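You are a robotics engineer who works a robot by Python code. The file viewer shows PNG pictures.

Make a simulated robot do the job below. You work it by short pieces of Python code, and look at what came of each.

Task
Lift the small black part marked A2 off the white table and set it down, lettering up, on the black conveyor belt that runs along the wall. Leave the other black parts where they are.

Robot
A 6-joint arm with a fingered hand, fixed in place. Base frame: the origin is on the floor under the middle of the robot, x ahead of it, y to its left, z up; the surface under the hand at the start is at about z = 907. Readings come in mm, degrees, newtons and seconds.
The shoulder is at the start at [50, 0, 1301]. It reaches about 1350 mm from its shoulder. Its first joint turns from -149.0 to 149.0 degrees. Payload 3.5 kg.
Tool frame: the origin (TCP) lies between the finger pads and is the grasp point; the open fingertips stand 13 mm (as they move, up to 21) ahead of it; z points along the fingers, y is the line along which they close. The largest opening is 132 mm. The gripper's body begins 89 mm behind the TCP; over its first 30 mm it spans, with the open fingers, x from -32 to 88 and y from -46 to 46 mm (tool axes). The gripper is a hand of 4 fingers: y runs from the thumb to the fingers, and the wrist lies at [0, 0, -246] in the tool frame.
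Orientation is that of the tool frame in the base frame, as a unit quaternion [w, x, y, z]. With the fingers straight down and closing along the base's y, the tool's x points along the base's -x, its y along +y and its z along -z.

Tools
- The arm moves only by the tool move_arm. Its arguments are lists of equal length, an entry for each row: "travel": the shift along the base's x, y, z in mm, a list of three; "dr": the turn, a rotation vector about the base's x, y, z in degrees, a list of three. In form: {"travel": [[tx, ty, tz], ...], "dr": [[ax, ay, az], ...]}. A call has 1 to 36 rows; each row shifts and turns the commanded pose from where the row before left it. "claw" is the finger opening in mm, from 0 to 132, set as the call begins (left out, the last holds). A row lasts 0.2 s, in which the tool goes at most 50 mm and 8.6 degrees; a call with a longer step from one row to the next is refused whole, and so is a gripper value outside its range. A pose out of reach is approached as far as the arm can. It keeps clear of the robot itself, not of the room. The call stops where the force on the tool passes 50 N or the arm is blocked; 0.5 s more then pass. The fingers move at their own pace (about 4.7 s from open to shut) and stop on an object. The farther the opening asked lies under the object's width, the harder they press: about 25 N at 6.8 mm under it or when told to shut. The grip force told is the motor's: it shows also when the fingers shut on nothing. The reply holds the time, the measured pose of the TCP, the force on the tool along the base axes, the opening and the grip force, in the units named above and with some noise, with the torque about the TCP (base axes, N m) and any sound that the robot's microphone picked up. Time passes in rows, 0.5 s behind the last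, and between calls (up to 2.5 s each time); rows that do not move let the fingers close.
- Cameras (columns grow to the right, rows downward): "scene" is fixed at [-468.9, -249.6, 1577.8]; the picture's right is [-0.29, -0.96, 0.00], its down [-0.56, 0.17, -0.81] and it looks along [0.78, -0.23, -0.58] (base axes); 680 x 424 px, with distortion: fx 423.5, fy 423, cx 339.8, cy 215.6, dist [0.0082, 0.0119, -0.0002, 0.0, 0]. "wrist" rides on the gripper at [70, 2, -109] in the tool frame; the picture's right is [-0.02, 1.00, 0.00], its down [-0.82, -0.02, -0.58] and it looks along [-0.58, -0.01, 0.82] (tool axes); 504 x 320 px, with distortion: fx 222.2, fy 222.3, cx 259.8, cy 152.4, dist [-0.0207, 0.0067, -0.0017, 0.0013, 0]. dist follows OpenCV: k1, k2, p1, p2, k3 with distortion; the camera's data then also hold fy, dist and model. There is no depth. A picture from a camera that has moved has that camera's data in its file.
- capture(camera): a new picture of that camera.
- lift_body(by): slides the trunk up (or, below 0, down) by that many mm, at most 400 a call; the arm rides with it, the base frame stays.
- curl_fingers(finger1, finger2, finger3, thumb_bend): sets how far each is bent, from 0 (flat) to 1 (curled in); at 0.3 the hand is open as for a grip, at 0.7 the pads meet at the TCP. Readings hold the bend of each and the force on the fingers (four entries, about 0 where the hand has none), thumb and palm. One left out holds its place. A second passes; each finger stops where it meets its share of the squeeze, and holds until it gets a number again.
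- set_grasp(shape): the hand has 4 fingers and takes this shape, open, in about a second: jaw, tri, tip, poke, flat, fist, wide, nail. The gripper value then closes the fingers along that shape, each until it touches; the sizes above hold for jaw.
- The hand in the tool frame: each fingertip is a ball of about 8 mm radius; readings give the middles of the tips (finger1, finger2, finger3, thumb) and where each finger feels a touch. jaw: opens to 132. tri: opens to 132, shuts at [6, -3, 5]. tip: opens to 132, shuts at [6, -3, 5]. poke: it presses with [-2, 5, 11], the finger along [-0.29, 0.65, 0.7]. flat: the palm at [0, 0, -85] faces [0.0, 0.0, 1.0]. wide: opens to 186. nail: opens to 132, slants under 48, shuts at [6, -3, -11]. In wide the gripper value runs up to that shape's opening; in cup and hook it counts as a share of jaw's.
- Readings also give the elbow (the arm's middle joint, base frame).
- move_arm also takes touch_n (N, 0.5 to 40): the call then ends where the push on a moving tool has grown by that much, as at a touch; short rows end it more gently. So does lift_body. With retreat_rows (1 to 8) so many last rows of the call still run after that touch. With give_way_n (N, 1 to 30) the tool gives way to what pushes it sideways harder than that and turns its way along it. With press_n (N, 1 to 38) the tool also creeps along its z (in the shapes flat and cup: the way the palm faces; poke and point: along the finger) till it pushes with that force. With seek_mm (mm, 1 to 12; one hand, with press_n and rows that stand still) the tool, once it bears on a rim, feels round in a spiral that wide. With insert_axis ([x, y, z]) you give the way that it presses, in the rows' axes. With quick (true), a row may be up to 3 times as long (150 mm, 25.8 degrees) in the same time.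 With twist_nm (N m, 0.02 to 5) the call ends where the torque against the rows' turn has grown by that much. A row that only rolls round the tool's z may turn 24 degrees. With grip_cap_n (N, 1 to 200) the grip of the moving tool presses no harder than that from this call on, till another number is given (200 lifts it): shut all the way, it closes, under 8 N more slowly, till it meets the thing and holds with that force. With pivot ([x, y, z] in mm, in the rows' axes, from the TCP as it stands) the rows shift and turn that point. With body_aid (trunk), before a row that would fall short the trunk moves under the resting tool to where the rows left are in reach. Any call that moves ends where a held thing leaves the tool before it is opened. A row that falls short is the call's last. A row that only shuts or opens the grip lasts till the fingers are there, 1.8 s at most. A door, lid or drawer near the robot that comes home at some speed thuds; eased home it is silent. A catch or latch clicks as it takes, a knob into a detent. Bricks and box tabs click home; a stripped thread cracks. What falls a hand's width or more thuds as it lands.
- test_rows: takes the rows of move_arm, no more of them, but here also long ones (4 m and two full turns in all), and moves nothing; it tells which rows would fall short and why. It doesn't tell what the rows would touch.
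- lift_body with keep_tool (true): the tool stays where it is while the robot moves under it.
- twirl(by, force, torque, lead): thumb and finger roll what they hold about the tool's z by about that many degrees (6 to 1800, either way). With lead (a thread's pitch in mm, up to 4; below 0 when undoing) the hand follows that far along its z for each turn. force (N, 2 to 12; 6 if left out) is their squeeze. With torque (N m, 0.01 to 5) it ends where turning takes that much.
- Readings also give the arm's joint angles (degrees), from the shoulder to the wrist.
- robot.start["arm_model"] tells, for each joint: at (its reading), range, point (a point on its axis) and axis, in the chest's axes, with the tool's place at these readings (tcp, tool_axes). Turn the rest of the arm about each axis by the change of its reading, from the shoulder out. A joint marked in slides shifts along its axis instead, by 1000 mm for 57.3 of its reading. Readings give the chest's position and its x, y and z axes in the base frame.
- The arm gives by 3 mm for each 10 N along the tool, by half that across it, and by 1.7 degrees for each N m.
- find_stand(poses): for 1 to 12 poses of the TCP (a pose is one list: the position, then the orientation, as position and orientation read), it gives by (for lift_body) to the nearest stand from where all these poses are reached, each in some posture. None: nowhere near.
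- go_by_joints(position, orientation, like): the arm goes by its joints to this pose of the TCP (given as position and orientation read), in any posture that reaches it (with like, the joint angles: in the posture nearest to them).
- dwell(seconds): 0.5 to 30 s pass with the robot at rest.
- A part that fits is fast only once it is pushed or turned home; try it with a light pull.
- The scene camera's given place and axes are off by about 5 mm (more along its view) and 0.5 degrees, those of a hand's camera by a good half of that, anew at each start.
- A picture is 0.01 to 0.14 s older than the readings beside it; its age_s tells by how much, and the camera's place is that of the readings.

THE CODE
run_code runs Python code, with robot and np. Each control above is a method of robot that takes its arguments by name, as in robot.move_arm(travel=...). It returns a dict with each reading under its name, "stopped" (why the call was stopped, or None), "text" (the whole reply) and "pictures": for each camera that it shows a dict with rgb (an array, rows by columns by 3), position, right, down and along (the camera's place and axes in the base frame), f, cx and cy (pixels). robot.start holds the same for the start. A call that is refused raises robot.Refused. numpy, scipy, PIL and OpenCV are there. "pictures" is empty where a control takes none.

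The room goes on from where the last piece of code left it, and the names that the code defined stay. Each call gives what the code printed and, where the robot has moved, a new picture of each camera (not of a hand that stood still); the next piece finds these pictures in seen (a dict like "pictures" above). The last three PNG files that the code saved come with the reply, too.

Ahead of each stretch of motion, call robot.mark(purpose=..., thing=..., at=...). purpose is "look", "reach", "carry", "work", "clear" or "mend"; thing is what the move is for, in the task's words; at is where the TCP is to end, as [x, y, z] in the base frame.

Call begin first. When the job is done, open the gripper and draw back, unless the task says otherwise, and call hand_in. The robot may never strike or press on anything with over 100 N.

Request:
begin()

```text
The code runs in /workdir/runs/start0.
time: 0.0
position: [678.6, -436.7, 1055.1]
orientation: [0.0, 0.0, 1.0, -0.001]
ft_force: [-0.4, -0.3, 0.1]
wrist_torque: [0.0, 0.0, -0.01]
gripper_width: 132.0
finger_force: 0.1
shape: jaw
bend: [0.3, 0.3, 0.3, 0.3]
finger forces: [0.1, 0.0, 0.0, 0.0, 0.0, 0.0]
fingertips: [[17.5, 73.8, 6.1], [-17.6, 74.4, 5.2], [-18.4, -74.3, 4.6], [17.5, -74.1, 5.0]]
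joint angles: [34.9, 0.0, 7.4, 9.0, 0.0, -90.0, -124.9]
elbow: [595.4, -382.4, 1301.1]
trunk travel left (down, up): [-966.0, 4.0]
chest position: [-0.2, 0.3, 1300.2]
chest axes: [[1.0, 0.0002, 0.0], [-0.0002, 1.0, 0.0], [0.0, 0.0, 1.0]]
at 0 s; pictures: scene, wrist
```

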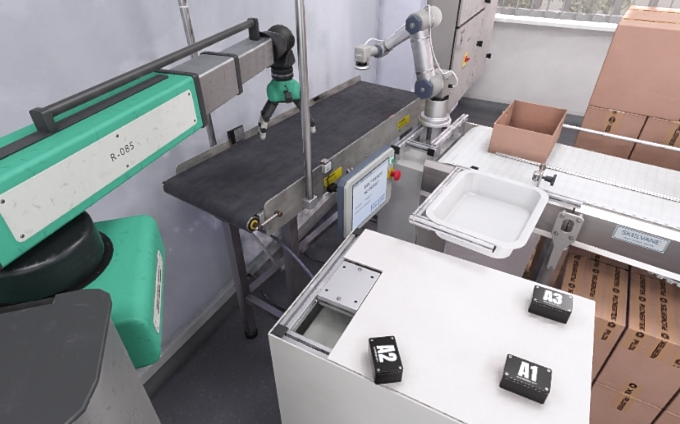

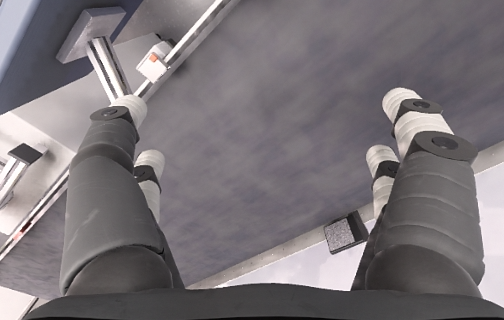

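```python
import pprint
from PIL import Image
s=robot.start
for k,v in s.items():
    if k not in('pictures','text'): print(k, v)
for c,p in s['pictures'].items():
    print(c,{k:v for k,v in p.items() if k!='rgb'})
im=Image.fromarray(s['pictures']['scene']['rgb'])
im.resize((2040,1272),Image.LANCZOS).save('scene_big.png')
Image.fromarray(s['pictures']['wrist']['rgb']).resize((1512,960),Image.LANCZOS).save('wrist_big.png')
```

```text
stopped None
time 0.0
position [678.6, -436.7, 1055.1]
orientation [0.0, 0.0, 1.0, -0.001]
ft_force [-0.4, -0.3, 0.1]
wrist_torque [0.0, 0.0, -0.01]
gripper_width 132.0
finger_force 0.1
shape jaw
bend [0.3, 0.3, 0.3, 0.3]
finger forces [0.1, 0.0, 0.0, 0.0, 0.0, 0.0]
fingertips [[17.5, 73.8, 6.1], [-17.6, 74.4, 5.2], [-18.4, -74.3, 4.6], [17.5, -74.1, 5.0]]
joint angles [34.9, 0.0, 7.4, 9.0, 0.0, -90.0, -124.9]
elbow [595.4, -382.4, 1301.1]
trunk travel left (down, up) [-966.0, 4.0]
chest position [-0.2, 0.3, 1300.2]
chest axes [[1.0, 0.0002, 0.0], [-0.0002, 1.0, 0.0], [0.0, 0.0, 1.0]]
arm_model {'at': [34.85, 0.01, 7.42, 8.97, -0.01, -90.0, -124.87], 'range': [[-147.0, 147.0], [0.0, 0.0], [0.0, 18.0], [0.0, 18.0], [-164.0, 164.0], [-115.0, 115.0], [-172.0, 172.0]], 'point': [[50.0, 0.0, -110.0], [50.0, 0.0, 0.0], [451.7, -279.8, 0.0], [596.6, -380.7, 0.0], [596.6, -380.7, 0.0], [678.6, -437.8, 0.0], [678.6, -437.8, -65.0]], 'axis': [[0.0, 0.0, -1.0], [0.0, 0.0, 0.0], [0.8206, -0.5715, 0.0], [0.8206, -0.5715, 0.0], [0.8206, -0.5715, 0.0], [-0.5715, -0.8206, 0.0001], [-0.0001, -0.0001, -1.0]], 'slides': [False, False, True, True, False, False, False], 'tcp': [678.6, -437.8, -246.3], 'tool_axes': [[-1.0, -0.0002, 0.0001], [-0.0002, 1.0, -0.0001], [-0.0001, -0.0001, -1.0]]}
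scene {'position': array([-468.9, -249.6, 1577.8]), 'right': array([-0.2886, -0.9575,  0.    ]), 'down': array([-0.5577,  0.1681, -0.8128]), 'along': array([ 0.7783, -0.2346, -0.5825]), 'f': 423.5, 'cx': 339.8, 'cy': 215.6, 'fy': 423.0, 'dist': array([ 0.0082,  0.0119, -0.0002,  0.    ,  0.    ]), 'model': 'radial', 'age_s': 0.04}
wrist {'position': array([ 608.7, -435.9, 1162.6]), 'right': array([0.0245, 0.9997, 0.0011]), 'down': array([ 0.8154, -0.0206,  0.5785]), 'along': array([ 0.5784, -0.0133, -0.8157]), 'f': 222.2, 'cx': 259.8, 'cy': 152.4, 'fy': 222.3, 'dist': array([-0.0207,  0.0067, -0.0017,  0.0013,  0.    ]), 'model': 'radial', 'age_s': 0.052}
at 0 s; pictures: wrist_big.png
```

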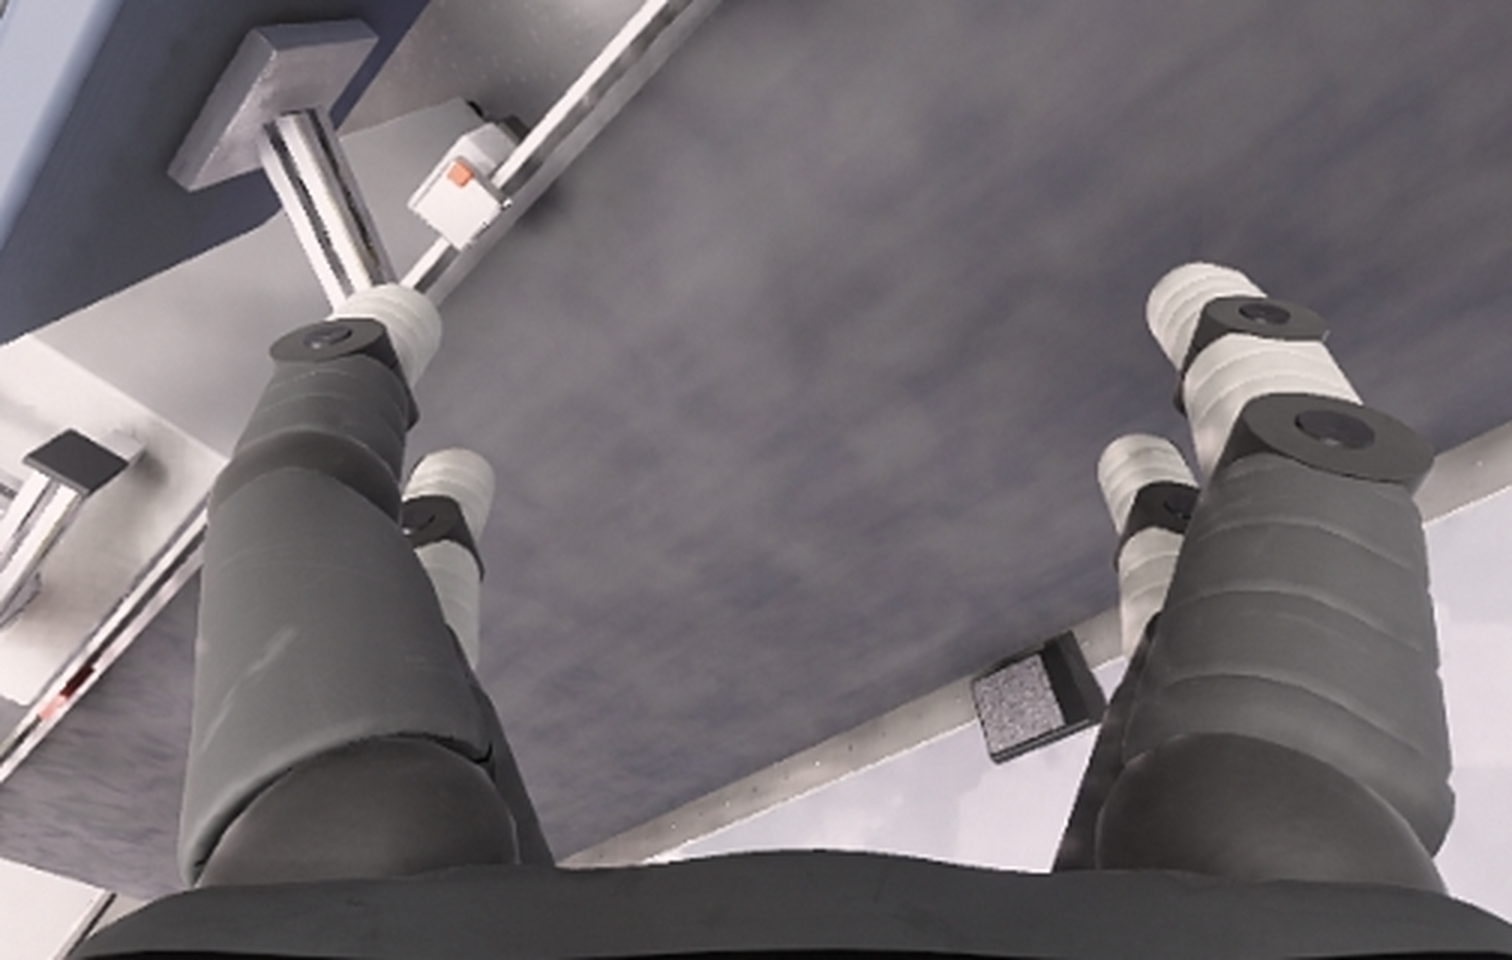

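View /workdir/runs/start0/scene_big.png

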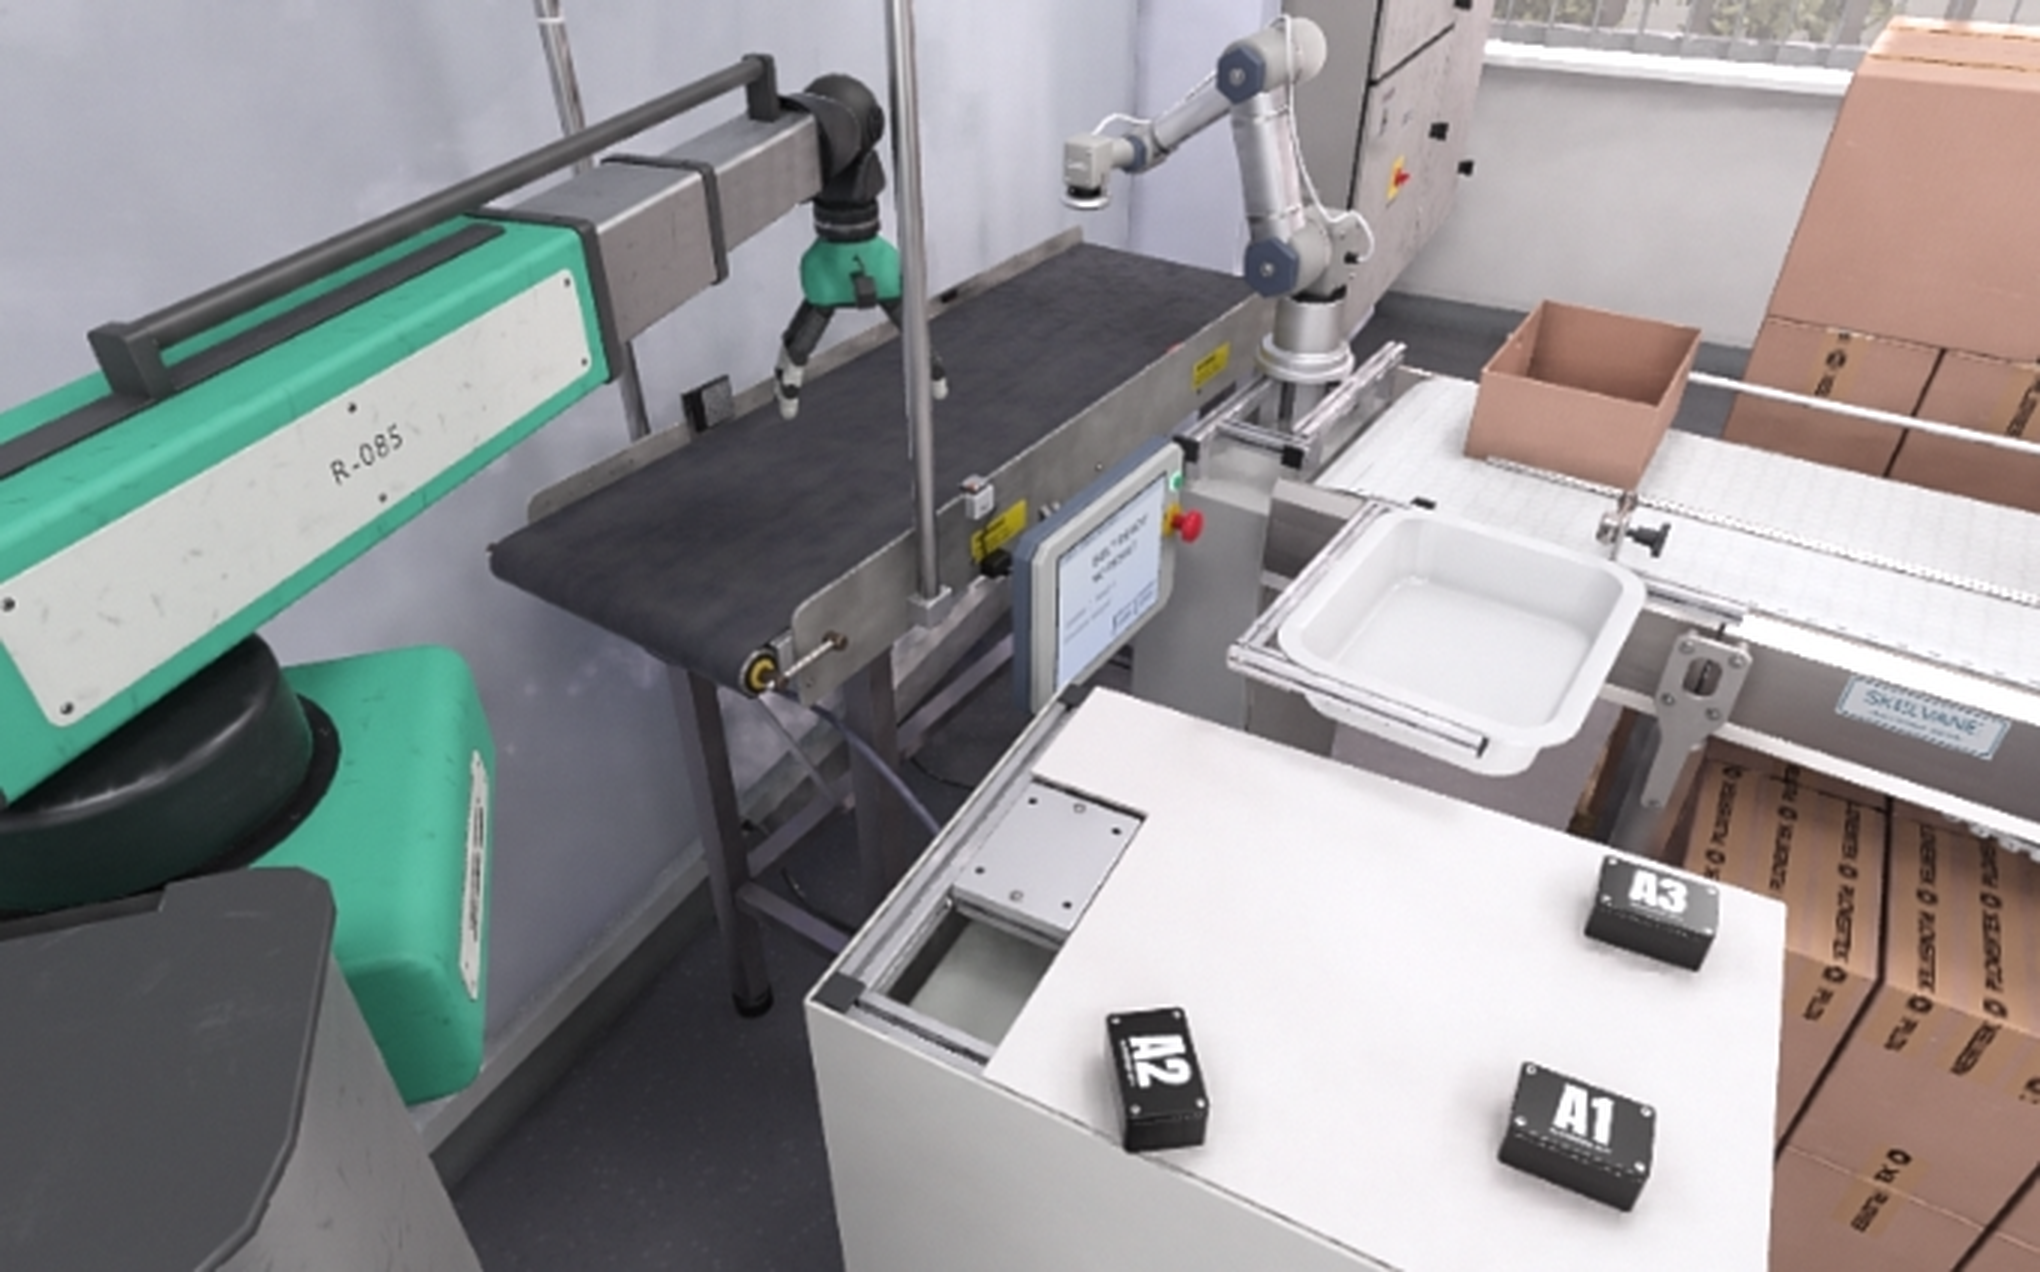

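```python
import cv2
def K(p): return np.array([[p['f'],0,p['cx']],[0,p.get('fy',p['f']),p['cy']],[0,0,1.]])
def Rm(p):
    R=np.array([p['right'],p['down'],p['along']],float)
    u,_,vt=np.linalg.svd(R); return u@vt
def ray(p,u,v):
    x=cv2.undistortPoints(np.array([[[u,v]]],float),K(p),np.array(p['dist'],float))[0,0]
    d=Rm(p).T@np.array([x[0],x[1],1.]); return d/np.linalg.norm(d)
def onz(p,u,v,z):
    d=ray(p,u,v); o=np.array(p['position'],float); return o+d*(z-o[2])/d[2]
def proj(p,P):
    P=np.atleast_2d(np.array(P,float)); c=(Rm(p)@(P-np.array(p['position'])).T).T
    uv,_=cv2.projectPoints(c,np.zeros(3),np.zeros(3),K(p),np.array(p['dist'],float)); return uv[:,0]
def tri(obs):
    A=np.zeros((3,3));b=np.zeros(3)
    for p,u,v in obs:
        d=ray(p,u,v);M=np.eye(3)-np.outer(d,d);A+=M;b+=M@np.array(p['position'])
    X=np.linalg.solve(A,b); return X,[np.round(proj(p,X)[0]-[u,v],1) for p,u,v in obs]
def crop(p,x0,y0,x1,y1,k,name,grid=10):
    a=p['rgb'] if isinstance(p,dict) else p
    im=cv2.resize(np.ascontiguousarray(a[y0:y1,x0:x1]),None,fx=k,fy=k,interpolation=cv2.INTER_CUBIC)
    for x in range((x0//grid+1)*grid,x1,grid):
        X=int((x-x0+.5)*k); cv2.line(im,(X,0),(X,8),(255,0,0),1); cv2.putText(im,str(x),(X-12,20),0,.4,(255,0,0),1)
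    for y in range((y0//grid+1)*grid,y1,grid):
        Y=int((y-y0+.5)*k); cv2.line(im,(0,Y),(8,Y),(255,0,0),1); cv2.putText(im,str(y),(10,Y+4),0,.4,(255,0,0),1)
    Image.fromarray(im).save(name)
np.set_printoptions(precision=1,suppress=True)
S0=s['pictures']['scene'];W0=s['pictures']['wrist']
caps=[robot.capture(camera='scene')['pictures']['scene'] for i in range(4)]
avg=np.mean([c['rgb'] for c in caps]+[S0['rgb']],0).astype(np.uint8)
print(proj(S0,[678.6,-436.7,1055.1]), proj(S0,[[661,-362.7,1050],[661,-510.7,1050]]))
crop(avg,350,320,420,395,14,'a2.png')
crop(avg,220,110,420,260,7,'pole.png')
crop(avg,480,270,610,424,7,'a13.png')
```

```text
[[287.9 131.5]] [[263.7 138.8]
 [314.  132.5]]
at 0 s; pictures: a2.png, pole.png, a13.png
```

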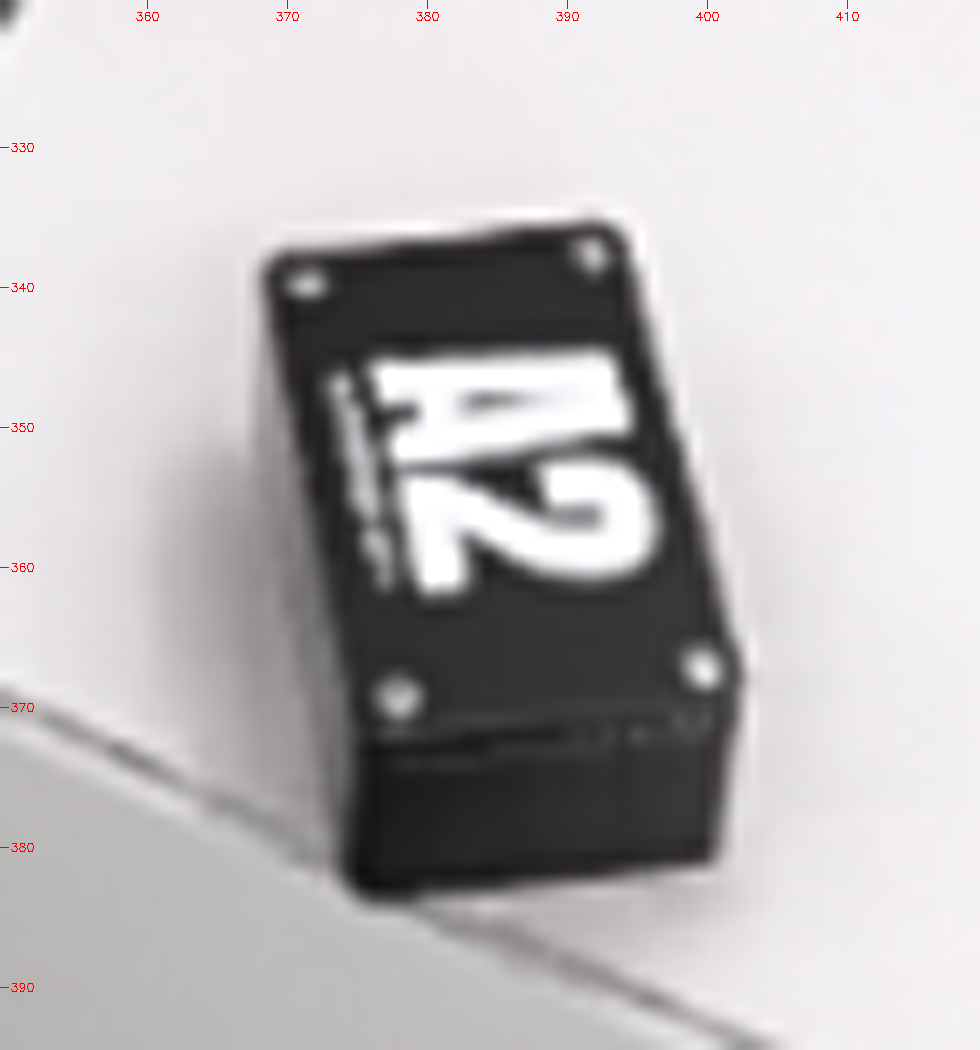

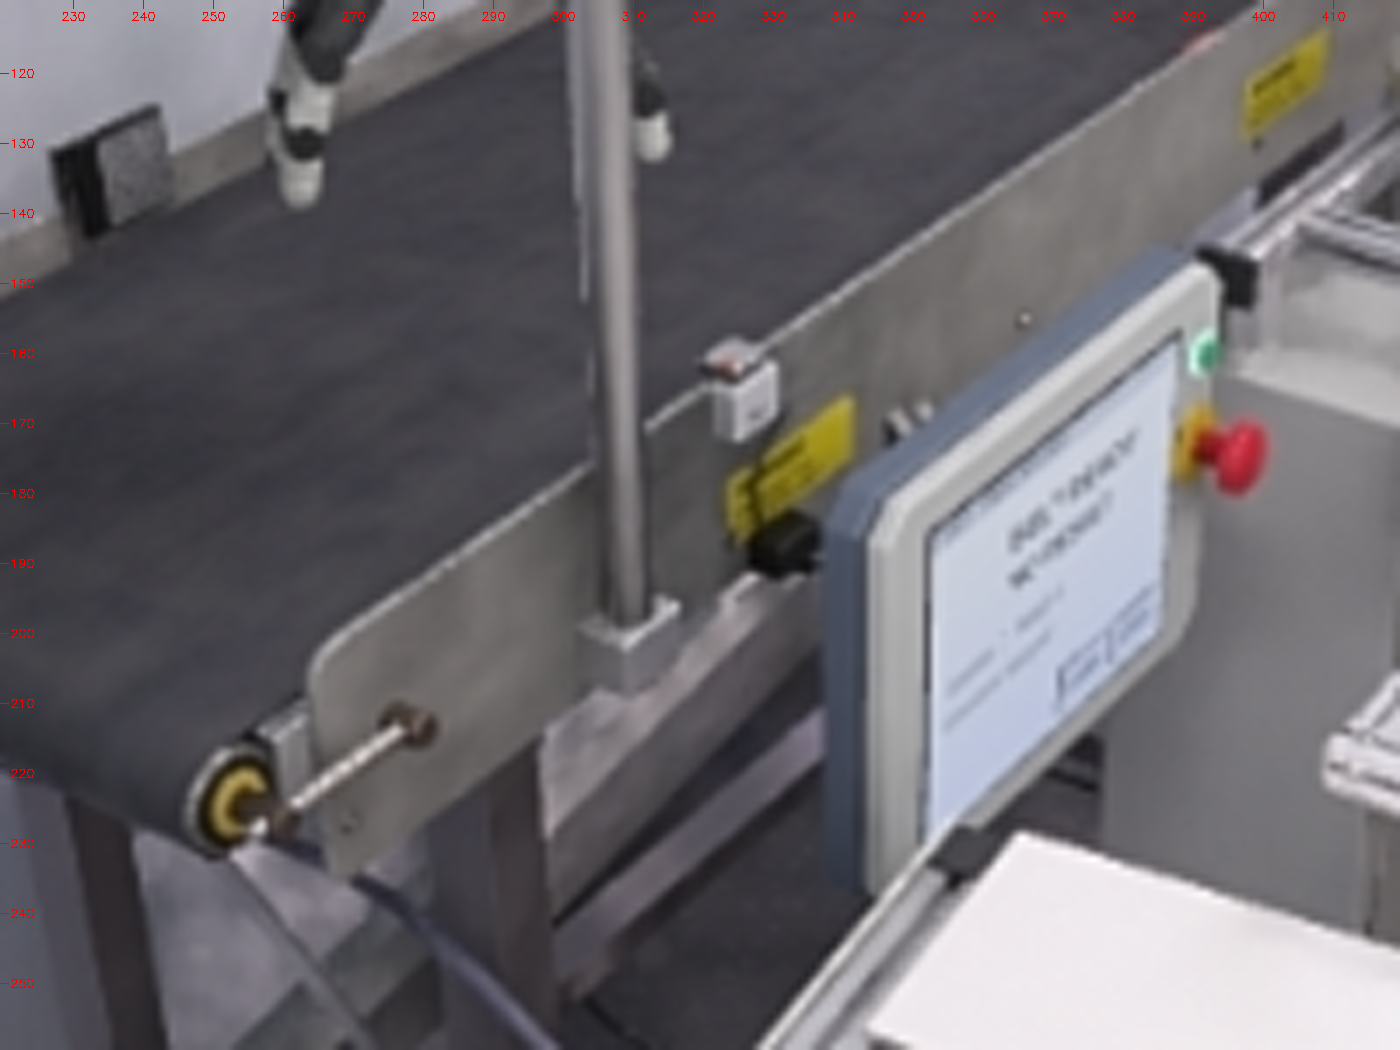

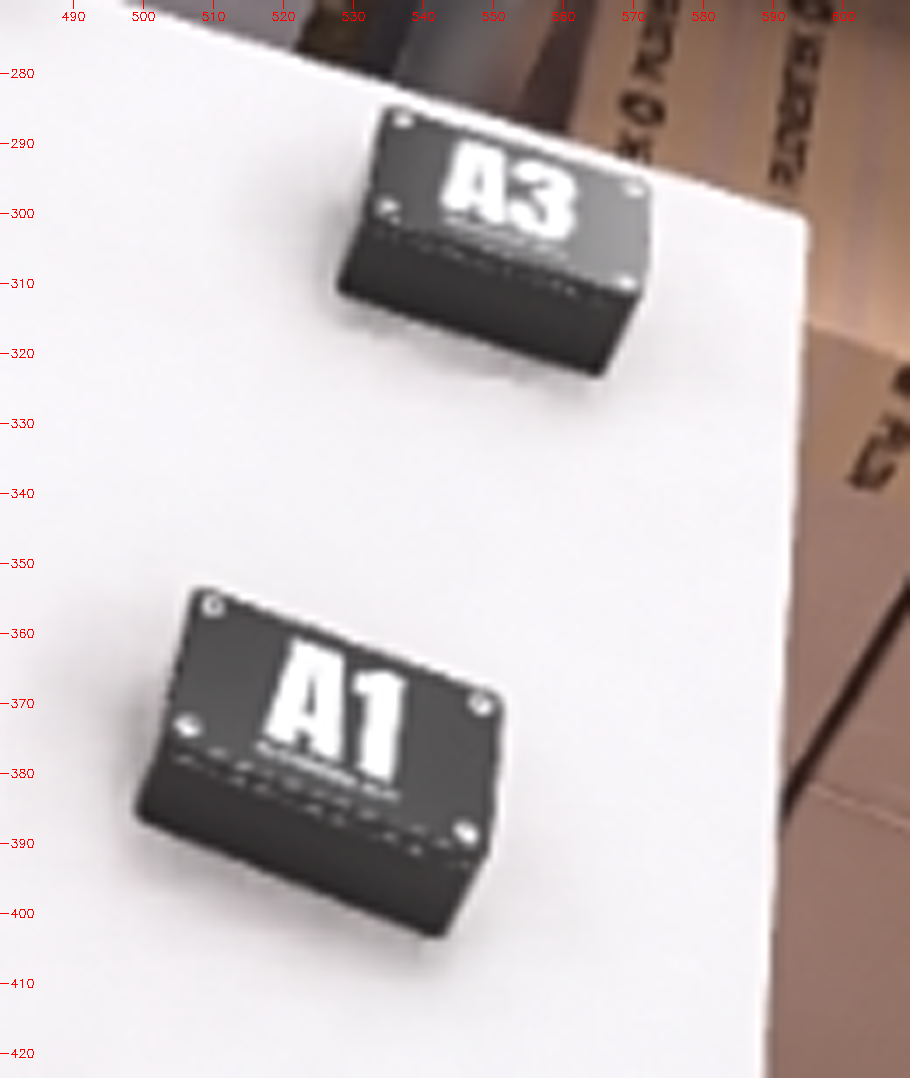

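```python
S=dict(S0); S['cx']=S0['cx']-1.1; S['cy']=S0['cy']-2.3
print('led',tri([(S,323.5,161.5),(W0,152.7,57.6)]))
# reflector corners
for a,b in [((242.5,124.5),(333,252.5)),((234,130),(356.5,243)),((244.5,137),(324.5,226)),((235.5,142.5),(346.5,217))]:
    print('refl',tri([(S,*a),(W0,*b)]))
for z in (907,935,950):
    print('z',z)
    for n,uv in dict(rail_a=(266,201),rail_b=(303,176),rail_c=(385,120),far_belt_a=(221,151.5),far_belt_b=(300,112),end_far=(165,184),end_near=(250,216),far_rail_end=(178,165)).items():
        print('  ',n,onz(S,*uv,z))
    for n,uv in dict(w_rail1=(222,0),w_rail2=(137,92),w_rail3=(0,252),w_far1=(190,285),w_far2=(320,229),w_far3=(500,141)).items():
        print('  ',n,onz(W0,*uv,z))
for z in (850,870,890,910): print('pole base',z,onz(S,309.5,198,z))
for z in (750,800,850,900,950):
    print('z',z,[onz(S,*uv,z)[:2] for uv in [(371.3,339.7),(391.6,337.5),(399.6,367),(377.9,369.2)]])
    print('    table',[onz(S,*uv,z)[:2] for uv in [(269,334),(365,228.5),(595,300)]])
```

```text
led (array([ 653.2, -537.6,  944.9]), [array([-0.3,  0.2]), array([-1.4,  0.2])])
refl (array([ 944.2, -327.4,  970.3]), [array([0.2, 0.4]), array([0.5, 0.9])])
refl (array([ 923. , -294.6,  965.4]), [array([-0.1, -0.2]), array([-0.3, -0.5])])
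refl (array([ 942.2, -329. ,  922.9]), [array([0.5, 0.6]), array([1. , 1.3])])
refl (array([ 924. , -293.7,  916.7]), [array([0.1, 0.1]), array([0.2, 0.3])])
z 907
   rail_a [ 544.1 -339.8  907. ]
   rail_b [ 649.6 -471.1  907. ]
   rail_c [ 977.5 -875.4  907. ]
   far_belt_a [ 890.1 -239.9  907. ]
   far_belt_b [1153.  -573.6  907. ]
   end_far [722.7 -63.8 907. ]
   end_near [ 484.3 -287.3  907. ]
   far_rail_end [ 833.6 -100.4  907. ]
   w_rail1 [ 611.2 -471.9  907. ]
   w_rail2 [ 698.4 -584.1  907. ]
   w_rail3 [ 1037.8 -1001.4   907. ]
   w_far1 [1191.  -624.3  907. ]
   w_far2 [ 969.2 -331.4  907. ]
   w_far3 [ 779.8 -108.5  907. ]
z 935
   rail_a [ 501.9 -336.   935. ]
   rail_b [ 602.9 -461.9  935. ]
   rail_c [ 917.1 -849.2  935. ]
   far_belt_a [ 833.4 -240.3  935. ]
   far_belt_b [1085.3 -560.   935. ]
   end_far [673.  -71.5 935. ]
   end_near [ 444.5 -285.7  935. ]
   far_rail_end [ 779.2 -106.6  935. ]
   w_rail1 [ 610.9 -467.9  935. ]
   w_rail2 [ 688.6 -567.9  935. ]
   w_rail3 [ 990.8 -939.5  935. ]
   w_far1 [1127.2 -603.6  935. ]
   w_far2 [ 929.7 -342.9  935. ]
   w_far3 [ 761.  -144.4  935. ]
z 950
   rail_a [ 479.2 -334.   950. ]
   rail_b [ 577.9 -456.9  950. ]
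   rail_c [ 884.8 -835.2  950. ]
   far_belt_a [ 803.  -240.5  950. ]
   far_belt_b [1049.  -552.8  950. ]
   end_far [646.3 -75.7 950. ]
   end_near [ 423.2 -284.9  950. ]
   far_rail_end [ 750.1 -109.9  950. ]
   w_rail1 [ 610.8 -465.8  950. ]
   w_rail2 [ 683.3 -559.2  950. ]
   w_rail3 [ 965.6 -906.3  950. ]
   w_far1 [1093.1 -592.6  950. ]
   w_far2 [ 908.6 -349.   950. ]
   w_far3 [ 751.  -163.6  950. ]
pole base 850 [ 607.9 -479.4  850. ]
pole base 870 [ 578.3 -473.1  870. ]
pole base 890 [ 548.7 -466.8  890. ]
pole base 910 [ 519.1 -460.5  910. ]
z 750 [array([ 122.5, -508.4]), array([ 114.5, -556.9]), array([  35.3, -543.1]), array([  44. , -494.8])]
    table [array([ 208.9, -279.3]), array([ 532.9, -639.3]), array([   74. , -1108.9])]
z 800 [array([  86.8, -492.8]), array([  79.3, -538.3]), array([   4.8, -525.3]), array([  13., -480.])]
    table [array([ 168. , -277.5]), array([ 472.4, -615.8]), array([   41.2, -1057. ])]
z 850 [array([  51. , -477.2]), array([  44. , -519.8]), array([ -25.6, -507.6]), array([ -18. , -465.2])]
    table [array([ 127. , -275.7]), array([ 411.9, -592.3]), array([    8.4, -1005.1])]
z 900 [array([  15.3, -461.5]), array([   8.8, -501.2]), array([ -56.1, -489.9]), array([ -49. , -450.4])]
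    table [array([  86.1, -273.9]), array([ 351.4, -568.7]), array([ -24.4, -953.2])]
z 950 [array([ -20.4, -445.9]), array([ -26.4, -482.7]), array([ -86.5, -472.2]), array([ -79.9, -435.6])]
    table [array([  45.2, -272.1]), array([ 290.9, -545.2]), array([ -57.2, -901.3])]
at 0 s; pictures: none, as the robot has not moved
```

```python
def T(tr,dr):
    r=robot.test_rows(travel=tr,dr=dr); print(r['text']); print('--')
T([[0,0,-20],[0,0,-20],[0,0,-20],[0,0,-40],[0,0,-100]],[[0,0,0]]*5)
T([[-180,190,0],[-200,-190,0],[-260,-70,0],[0,0,-50],[0,0,-200]],[[0,0,0],[0,0,-5],[0,0,-5],[0,0,0],[0,0,0]])
T([[-180,190,0],[-200,-190,0],[-290,-55,0]],[[0,0,0],[0,0,-5],[0,0,-5]])
T([[-180,190,0],[-200,-190,0],[-320,-40,0]],[[0,0,0],[0,0,-5],[0,0,-5]])
from scipy.spatial.transform import Rotation as Ro
def quat(yaw):
    q=(Ro.from_euler('z',yaw,degrees=True)*Ro.from_quat([0,1,0,0])).as_quat(); return [q[3],q[0],q[1],q[2]]
print(robot.find_stand(poses=[[46,-509,790]+quat(-10)])['text'])
crop(avg,230,0,350,150,8,'hand.png')
crop(avg,255,220,405,380,7,'tablecorner.png')
```

```text
would fall short: row 1, 2, 3, 4, 5 (row 1: the arm can't take that pose from this posture; short by 20.0 mm and 0.0 degrees; the last pose is in reach with the trunk moved by -200.0 mm; with body_aid the robot looks for a place from which the rows are in reach)
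fingertips at the last pose, as now bent (base frame): [[661.0, -364.0, 849.0], [697.0, -364.0, 849.0], [697.0, -512.0, 849.0], [661.0, -512.0, 849.0]]
--
would fall short: row 3, 4, 5 (row 3: joint 2, 3 at its end (1 is at the shoulder); short by 101.0 mm and 2.0 degrees; the last pose is in reach with the trunk moved by -250.0 mm; with body_aid the robot looks for a place from which the rows are in reach)
fingertips at the last pose, as now bent (base frame): [[34.0, -432.0, 799.0], [69.0, -438.0, 799.0], [44.0, -584.0, 799.0], [8.0, -578.0, 799.0]]
--
would fall short: row 3 (row 3: joint 2, 3 at its end (1 is at the shoulder); short by 235.0 mm and 4.0 degrees; no clear posture reaches the last pose from here; with body_aid the robot looks for a place from which the rows are in reach)
fingertips at the last pose, as now bent (base frame): [[4.0, -417.0, 1049.0], [39.0, -423.0, 1049.0], [14.0, -569.0, 1049.0], [-22.0, -563.0, 1049.0]]
--
would fall short: row 3 (row 3: joint 2, 3 at its end (1 is at the shoulder); short by 276.0 mm and 5.0 degrees; no clear posture reaches the last pose from here; with body_aid the robot looks for a place from which the rows are in reach)
fingertips at the last pose, as now bent (base frame): [[-26.0, -402.0, 1049.0], [9.0, -408.0, 1049.0], [-16.0, -554.0, 1049.0], [-52.0, -548.0, 1049.0]]
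--
by: None
at 0 s; pictures: scene, wrist, hand.png, tablecorner.png
```

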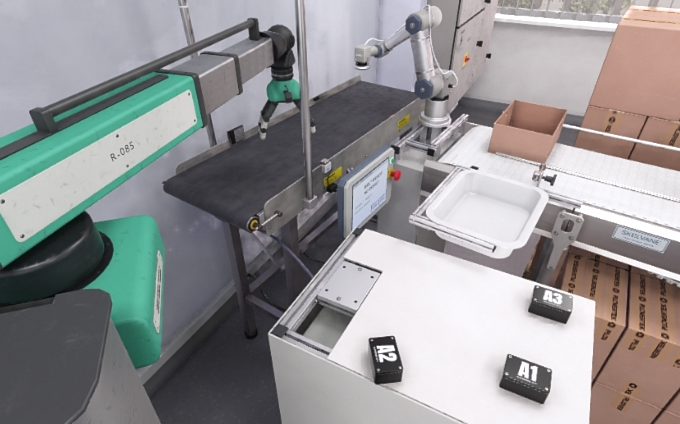

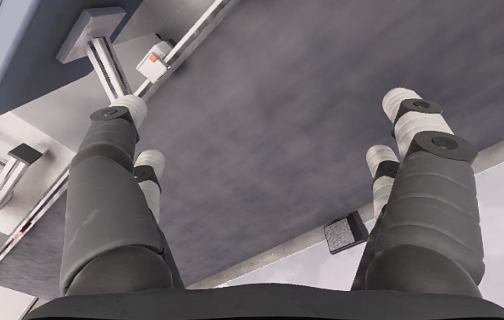

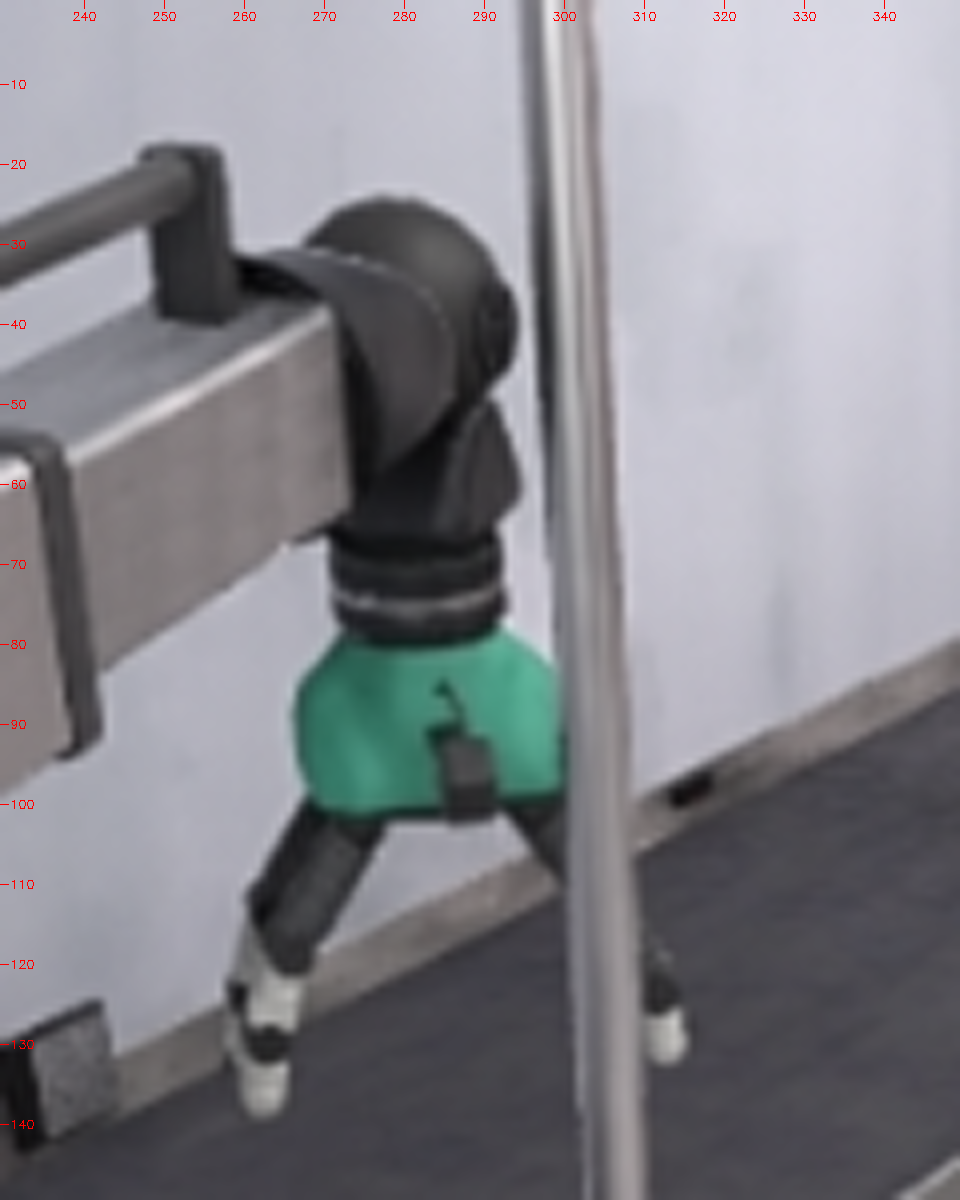

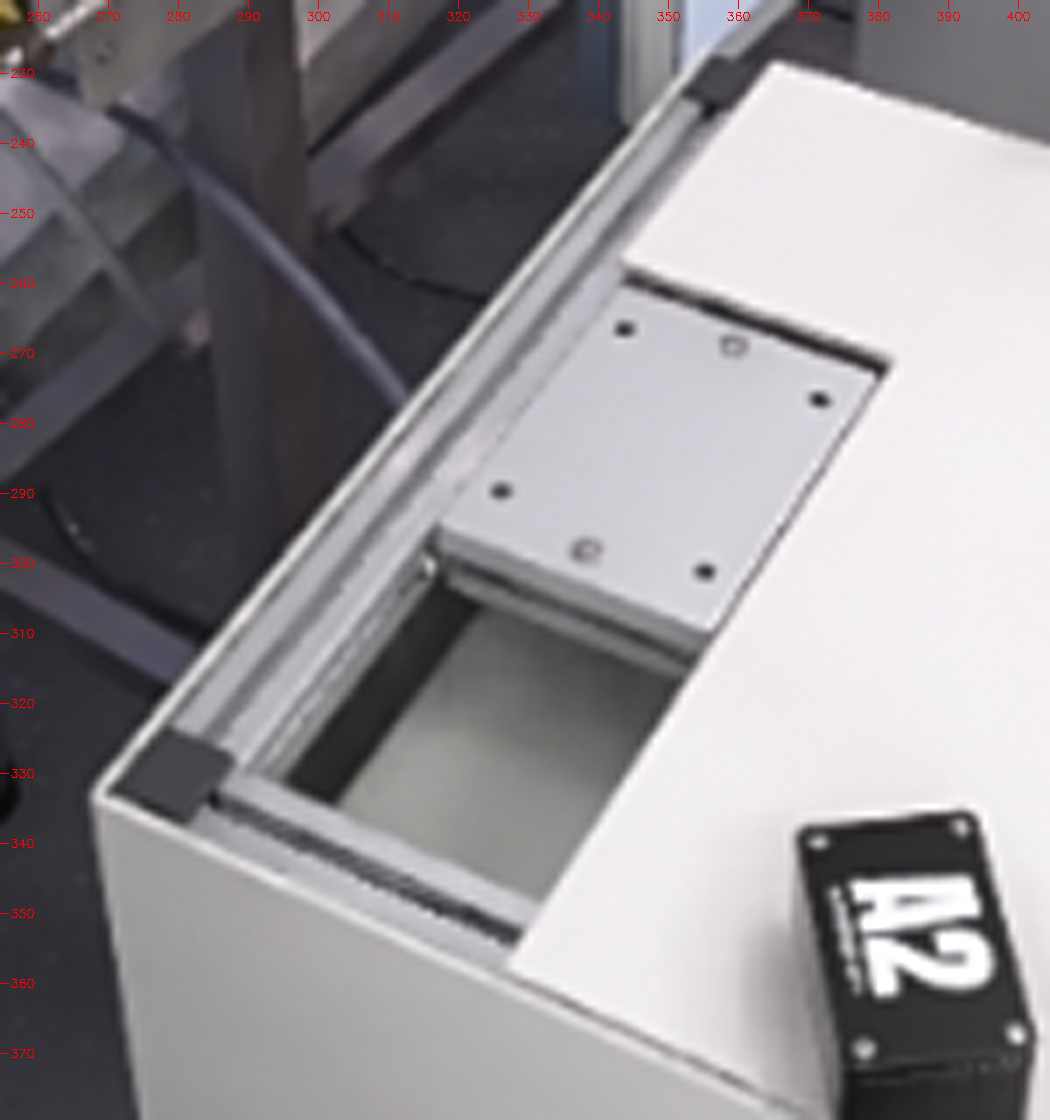

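```python
for yaw in (-10,-15,-25,-100,-190):
    for P in ([46,-509,790],[13,-492,835],[-20,-476,885],[79,-526,735]):
        print(yaw,P,robot.find_stand(poses=[P+quat(yaw)])['text'])
# table profile end cap size by height
for z in (700,750,800,850):
    c=[onz(S,*uv,z) for uv in [(270.7,332.7),(279,323.8),(288.5,328),(281,337.3)]]
    print(z,[round(np.linalg.norm(c[i]-c[(i+1)%4]),1) for i in range(4)])
crop(avg,0,180,200,424,5,'body.png')
```

```text
-10 [46, -509, 790] by: None
-10 [13, -492, 835] by: None
-10 [-20, -476, 885] by: None
-10 [79, -526, 735] by: None
-15 [46, -509, 790] by: None
-15 [13, -492, 835] by: None
-15 [-20, -476, 885] by: None
-15 [79, -526, 735] by: None
-25 [46, -509, 790] by: None
-25 [13, -492, 835] by: None
-25 [-20, -476, 885] by: None
-25 [79, -526, 735] by: None
-100 [46, -509, 790] by: None
-100 [13, -492, 835] by: None
-100 [-20, -476, 885] by: None
-100 [79, -526, 735] by: None
-190 [46, -509, 790] by: None
-190 [13, -492, 835] by: None
-190 [-20, -476, 885] by: None
-190 [79, -526, 735] by: None
700 [np.float64(33.7), np.float64(29.4), np.float64(33.4), np.float64(31.3)]
750 [np.float64(31.8), np.float64(27.8), np.float64(31.5), np.float64(29.5)]
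800 [np.float64(29.8), np.float64(26.1), np.float64(29.6), np.float64(27.8)]
850 [np.float64(27.9), np.float64(24.4), np.float64(27.7), np.float64(26.0)]
at 0 s; pictures: scene, wrist, body.png
```

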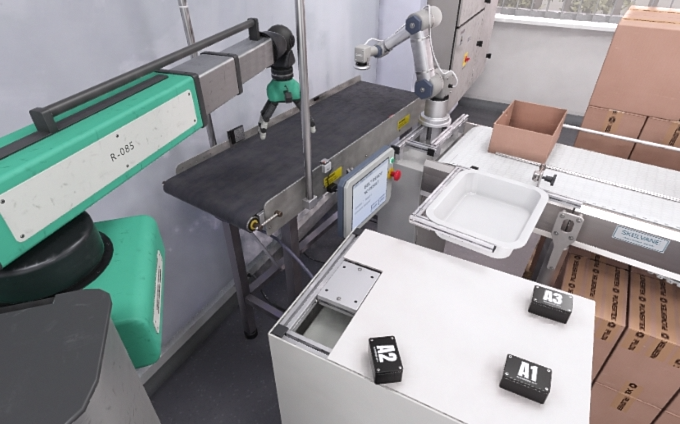

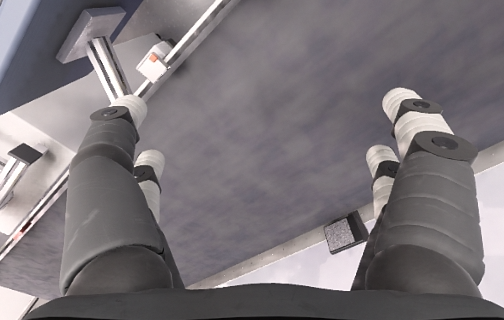

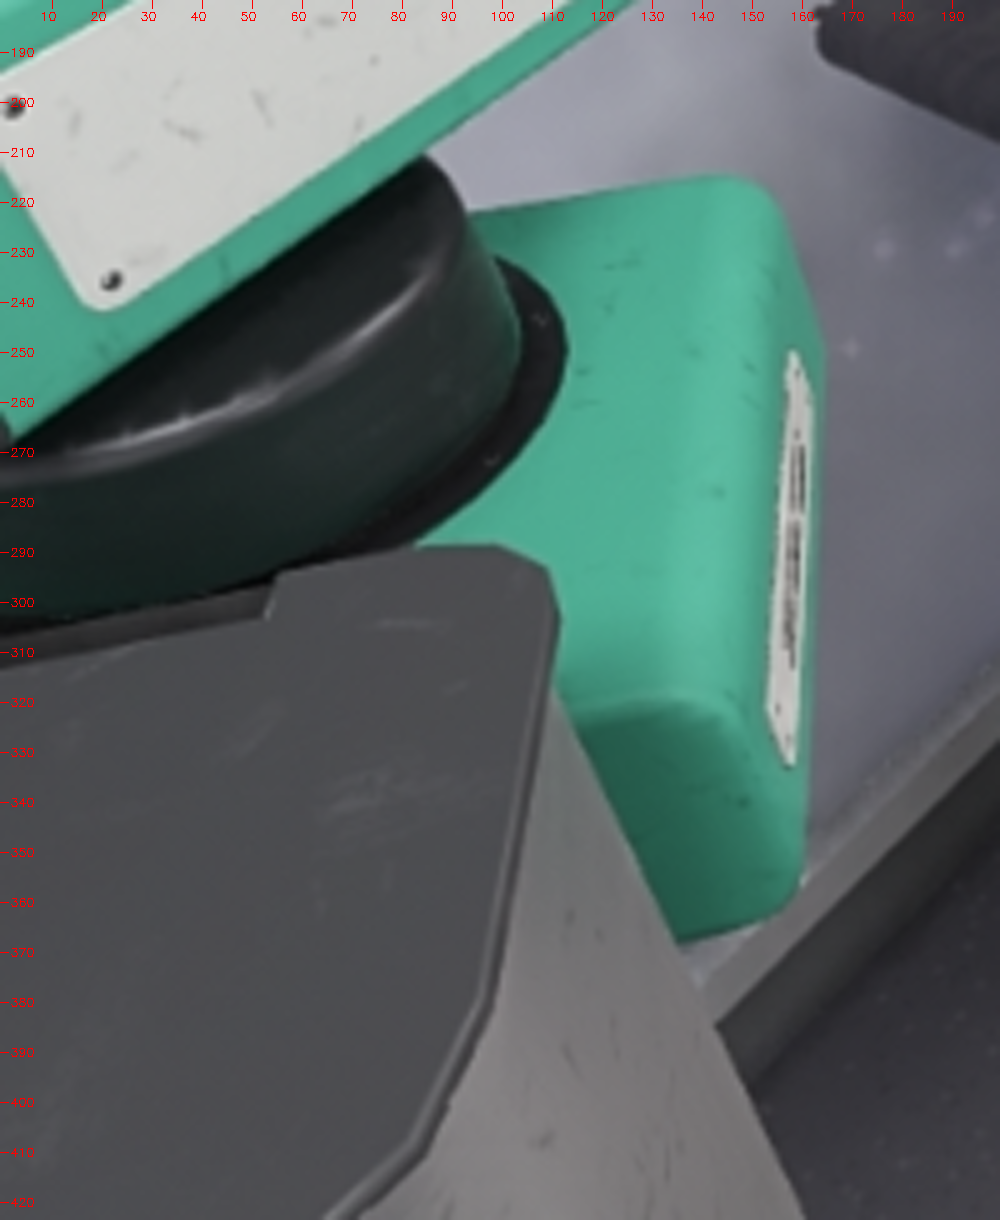

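```python
from scipy.interpolate import CubicSpline
def pol(r,th): return np.array([50+r*np.cos(np.radians(th)), r*np.sin(np.radians(th))])
def prof(n,a=0.25):
    t=(np.arange(n)+.5)/n; v=np.minimum(1,np.minimum(t,1-t)/a); v=np.sin(v*np.pi/2); return np.r_[0,np.cumsum(v)/v.sum()]
def spline(pts,n,a=0.2):
    pts=np.array(pts,float); d=np.r_[0,np.cumsum(np.linalg.norm(np.diff(pts,axis=0),axis=1))]
    cs=CubicSpline(d,pts,bc_type='natural'); u=np.linspace(0,d[-1],2000); c=cs(u)
    L=np.r_[0,np.cumsum(np.linalg.norm(np.diff(c,axis=0),axis=1))]
    return cs(np.interp(prof(n,a)*L[-1],L,u))
def boxd(p,x0,x1,y0,y1): return np.hypot(max(x0-p[0],0,p[0]-x1),max(y0-p[1],0,p[1]-y1))
def clear(xy,yaw,pole):
    c,s_=np.cos(np.radians(yaw)),np.sin(np.radians(yaw)); d=np.array(pole)-xy
    l=np.array([-(c*d[0]+s_*d[1]),-s_*d[0]+c*d[1]])
    e=xy-[50,0]; r=np.linalg.norm(e); e=e/r; q=np.array(pole)-[50,0]
    a=np.array([q@e,e[0]*q[1]-e[1]*q[0]])
    return min(boxd(l,-35,35,-90,90),boxd(l,0,88,-15,15),boxd(a,0,r+50,-50,50))-11
n=30
path=spline([[678.6,-436.7],[640,-372],[560,-312],pol(535,-37),pol(520,-52),pol(515,-67),pol(512,-81)],n)
yaws=np.r_[np.zeros(5),-175*prof(n-5,0.2)]
for pole in ([590,-475],[560,-469],[608,-479]):
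    print([int(clear(p,y,pole)) for p,y in zip(path,yaws)])
tr=np.c_[np.diff(path,axis=0),np.zeros(n)]; dr=np.c_[np.zeros((n,2)),np.diff(yaws)]
print(np.linalg.norm(tr,axis=1).max(),abs(dr).max())
print(np.linalg.norm(path-[50,0],axis=1))
T(tr.tolist()+[[-40,-3,0],[-45,0,0],[-30,15,0]],dr.tolist()+[[0,0,-8],[0,0,-7],[0,0,0]])
for z in (805,795,785,780,775,755): print(z,robot.find_stand(poses=[[46,-509,z]+quat(-190)])['text'])
```

```text
[12, 15, 24, 28, 18, 8, 20, 38, 48, 59, 82, 104, 116, 129, 136, 125, 113, 113, 127, 149, 165, 184, 210, 240, 274, 295, 313, 332, 347, 358, 361]
[24, 24, 26, 35, 48, 35, 27, 35, 48, 49, 60, 84, 91, 102, 110, 106, 88, 83, 96, 119, 134, 154, 180, 211, 246, 264, 283, 302, 318, 328, 332]
[14, 15, 18, 10, 0, 4, 24, 41, 51, 70, 98, 118, 133, 146, 152, 139, 129, 131, 145, 168, 183, 202, 228, 257, 291, 313, 331, 350, 365, 375, 379]
25.817948817725213 8.18045495708381
[765.4 762.4 753.7 739.7 721.4 699.5 675.2 650.  624.2 598.8 575.4 555.3
 539.3 527.9 521.3 518.6 518.3 519.3 520.2 520.2 519.5 518.3 516.7 515.
 513.3 512.  511.2 511.1 511.4 511.8 512. ]
every row is in reach
fingertips at the last pose, as now bent (base frame): [[20.0, -571.0, 1049.0], [-15.0, -564.0, 1049.0], [10.0, -419.0, 1049.0], [46.0, -425.0, 1049.0]]
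--
805 by: None
795 by: None
785 by: None
780 by: None
775 by: None
755 by: -300.0
at 0 s; pictures: scene, wrist
```

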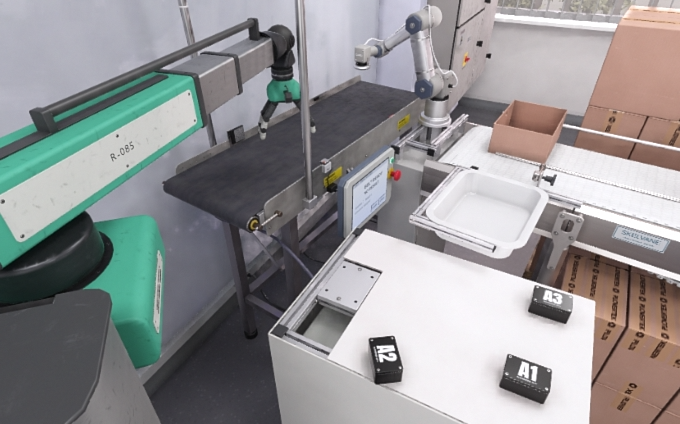

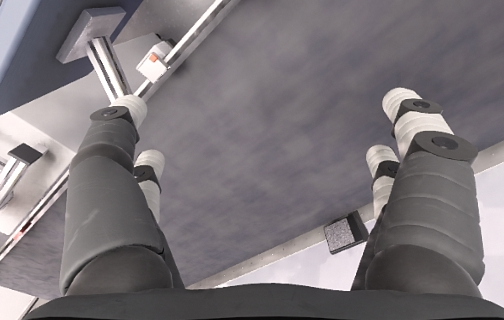

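```python
n=30
path=spline([[678.6,-436.7],[655,-365],[575,-305],pol(540,-36),pol(520,-52),pol(515,-67),pol(512,-81)],n)
yaws=np.r_[np.zeros(5),-175*prof(n-5,0.2)]
for pole in ([590,-475],[560,-469],[608,-479]):
    print([int(clear(p,y,pole)) for p,y in zip(path,yaws)])
tr=np.c_[np.diff(path,axis=0),np.zeros(n)]; dr=np.c_[np.zeros((n,2)),np.diff(yaws)]
print(np.linalg.norm(tr,axis=1).max(),abs(dr).max())
T(tr.tolist(),dr.tolist())
print((path@np.array([.785,.62])).max(), 'far rail ~550')
```

```text
[12, 15, 25, 35, 29, 25, 32, 49, 59, 64, 81, 103, 112, 124, 133, 125, 111, 110, 123, 145, 161, 180, 206, 237, 271, 293, 312, 331, 347, 358, 361]
[24, 25, 30, 41, 57, 50, 44, 47, 59, 59, 62, 81, 89, 97, 106, 107, 88, 81, 92, 115, 131, 150, 177, 208, 243, 262, 282, 301, 318, 328, 332]
[14, 16, 21, 17, 11, 15, 34, 52, 60, 72, 95, 116, 128, 140, 149, 138, 127, 128, 141, 164, 180, 199, 224, 254, 288, 311, 330, 349, 365, 375, 379]
26.48387430408689 8.18045495708381
every row is in reach
fingertips at the last pose, as now bent (base frame): [[155.0, -579.0, 1049.0], [119.0, -582.0, 1049.0], [106.0, -435.0, 1049.0], [142.0, -432.0, 1049.0]]
--
288.8119577179563 far rail ~550
at 0 s; pictures: scene, wrist
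```

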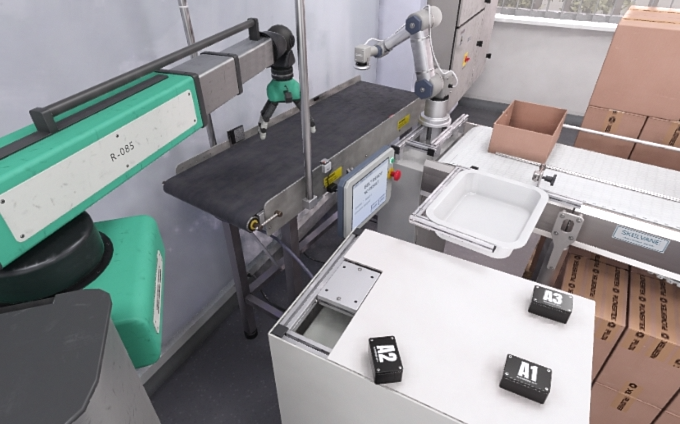

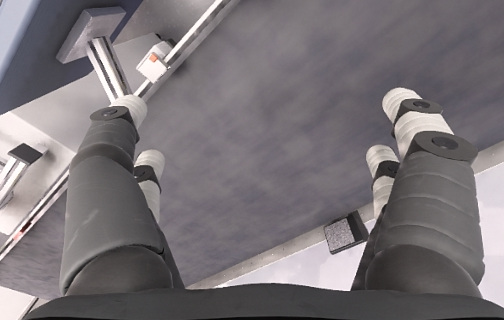

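```python
robot.mark(purpose='reach',thing='black part marked A2',at=[45,-508,790])
r=robot.move_arm(travel=tr.tolist(),dr=dr.tolist(),claw=90)
print(r['text'])
```

```text
time: 6.7
position: [129.9, -506.4, 1054.9]
orientation: [0.0, 0.999, 0.043, -0.002]
ft_force: [0.6, -0.3, -0.4]
wrist_torque: [-0.05, 0.02, 0.0]
gripper_width: 90.1
finger_force: 0.1
shape: jaw
bend: [0.43, 0.43, 0.43, 0.44]
finger forces: [0.1, 0.0, 0.0, 0.1, 0.0, 0.0]
fingertips: [[17.7, 53.2, 6.6], [-18.3, 52.5, 5.5], [-18.3, -53.5, 5.8], [18.1, -52.3, 6.1]]
joint angles: [80.9, 0.0, 0.3, 1.6, -0.2, -90.1, 4.1]
elbow: [117.8, -408.1, 1301.5]
joints allow a turn about the tool's z of: [160.0, -170.0]
trunk travel left (down, up): [-966.0, 4.0]
chest position: [-0.3, 0.4, 1300.2]
chest axes: [[1.0, 0.0, 0.0], [0.0, 1.0, 0.0], [0.0, 0.0, 1.0]]
at 7 s; pictures: scene, wrist
```

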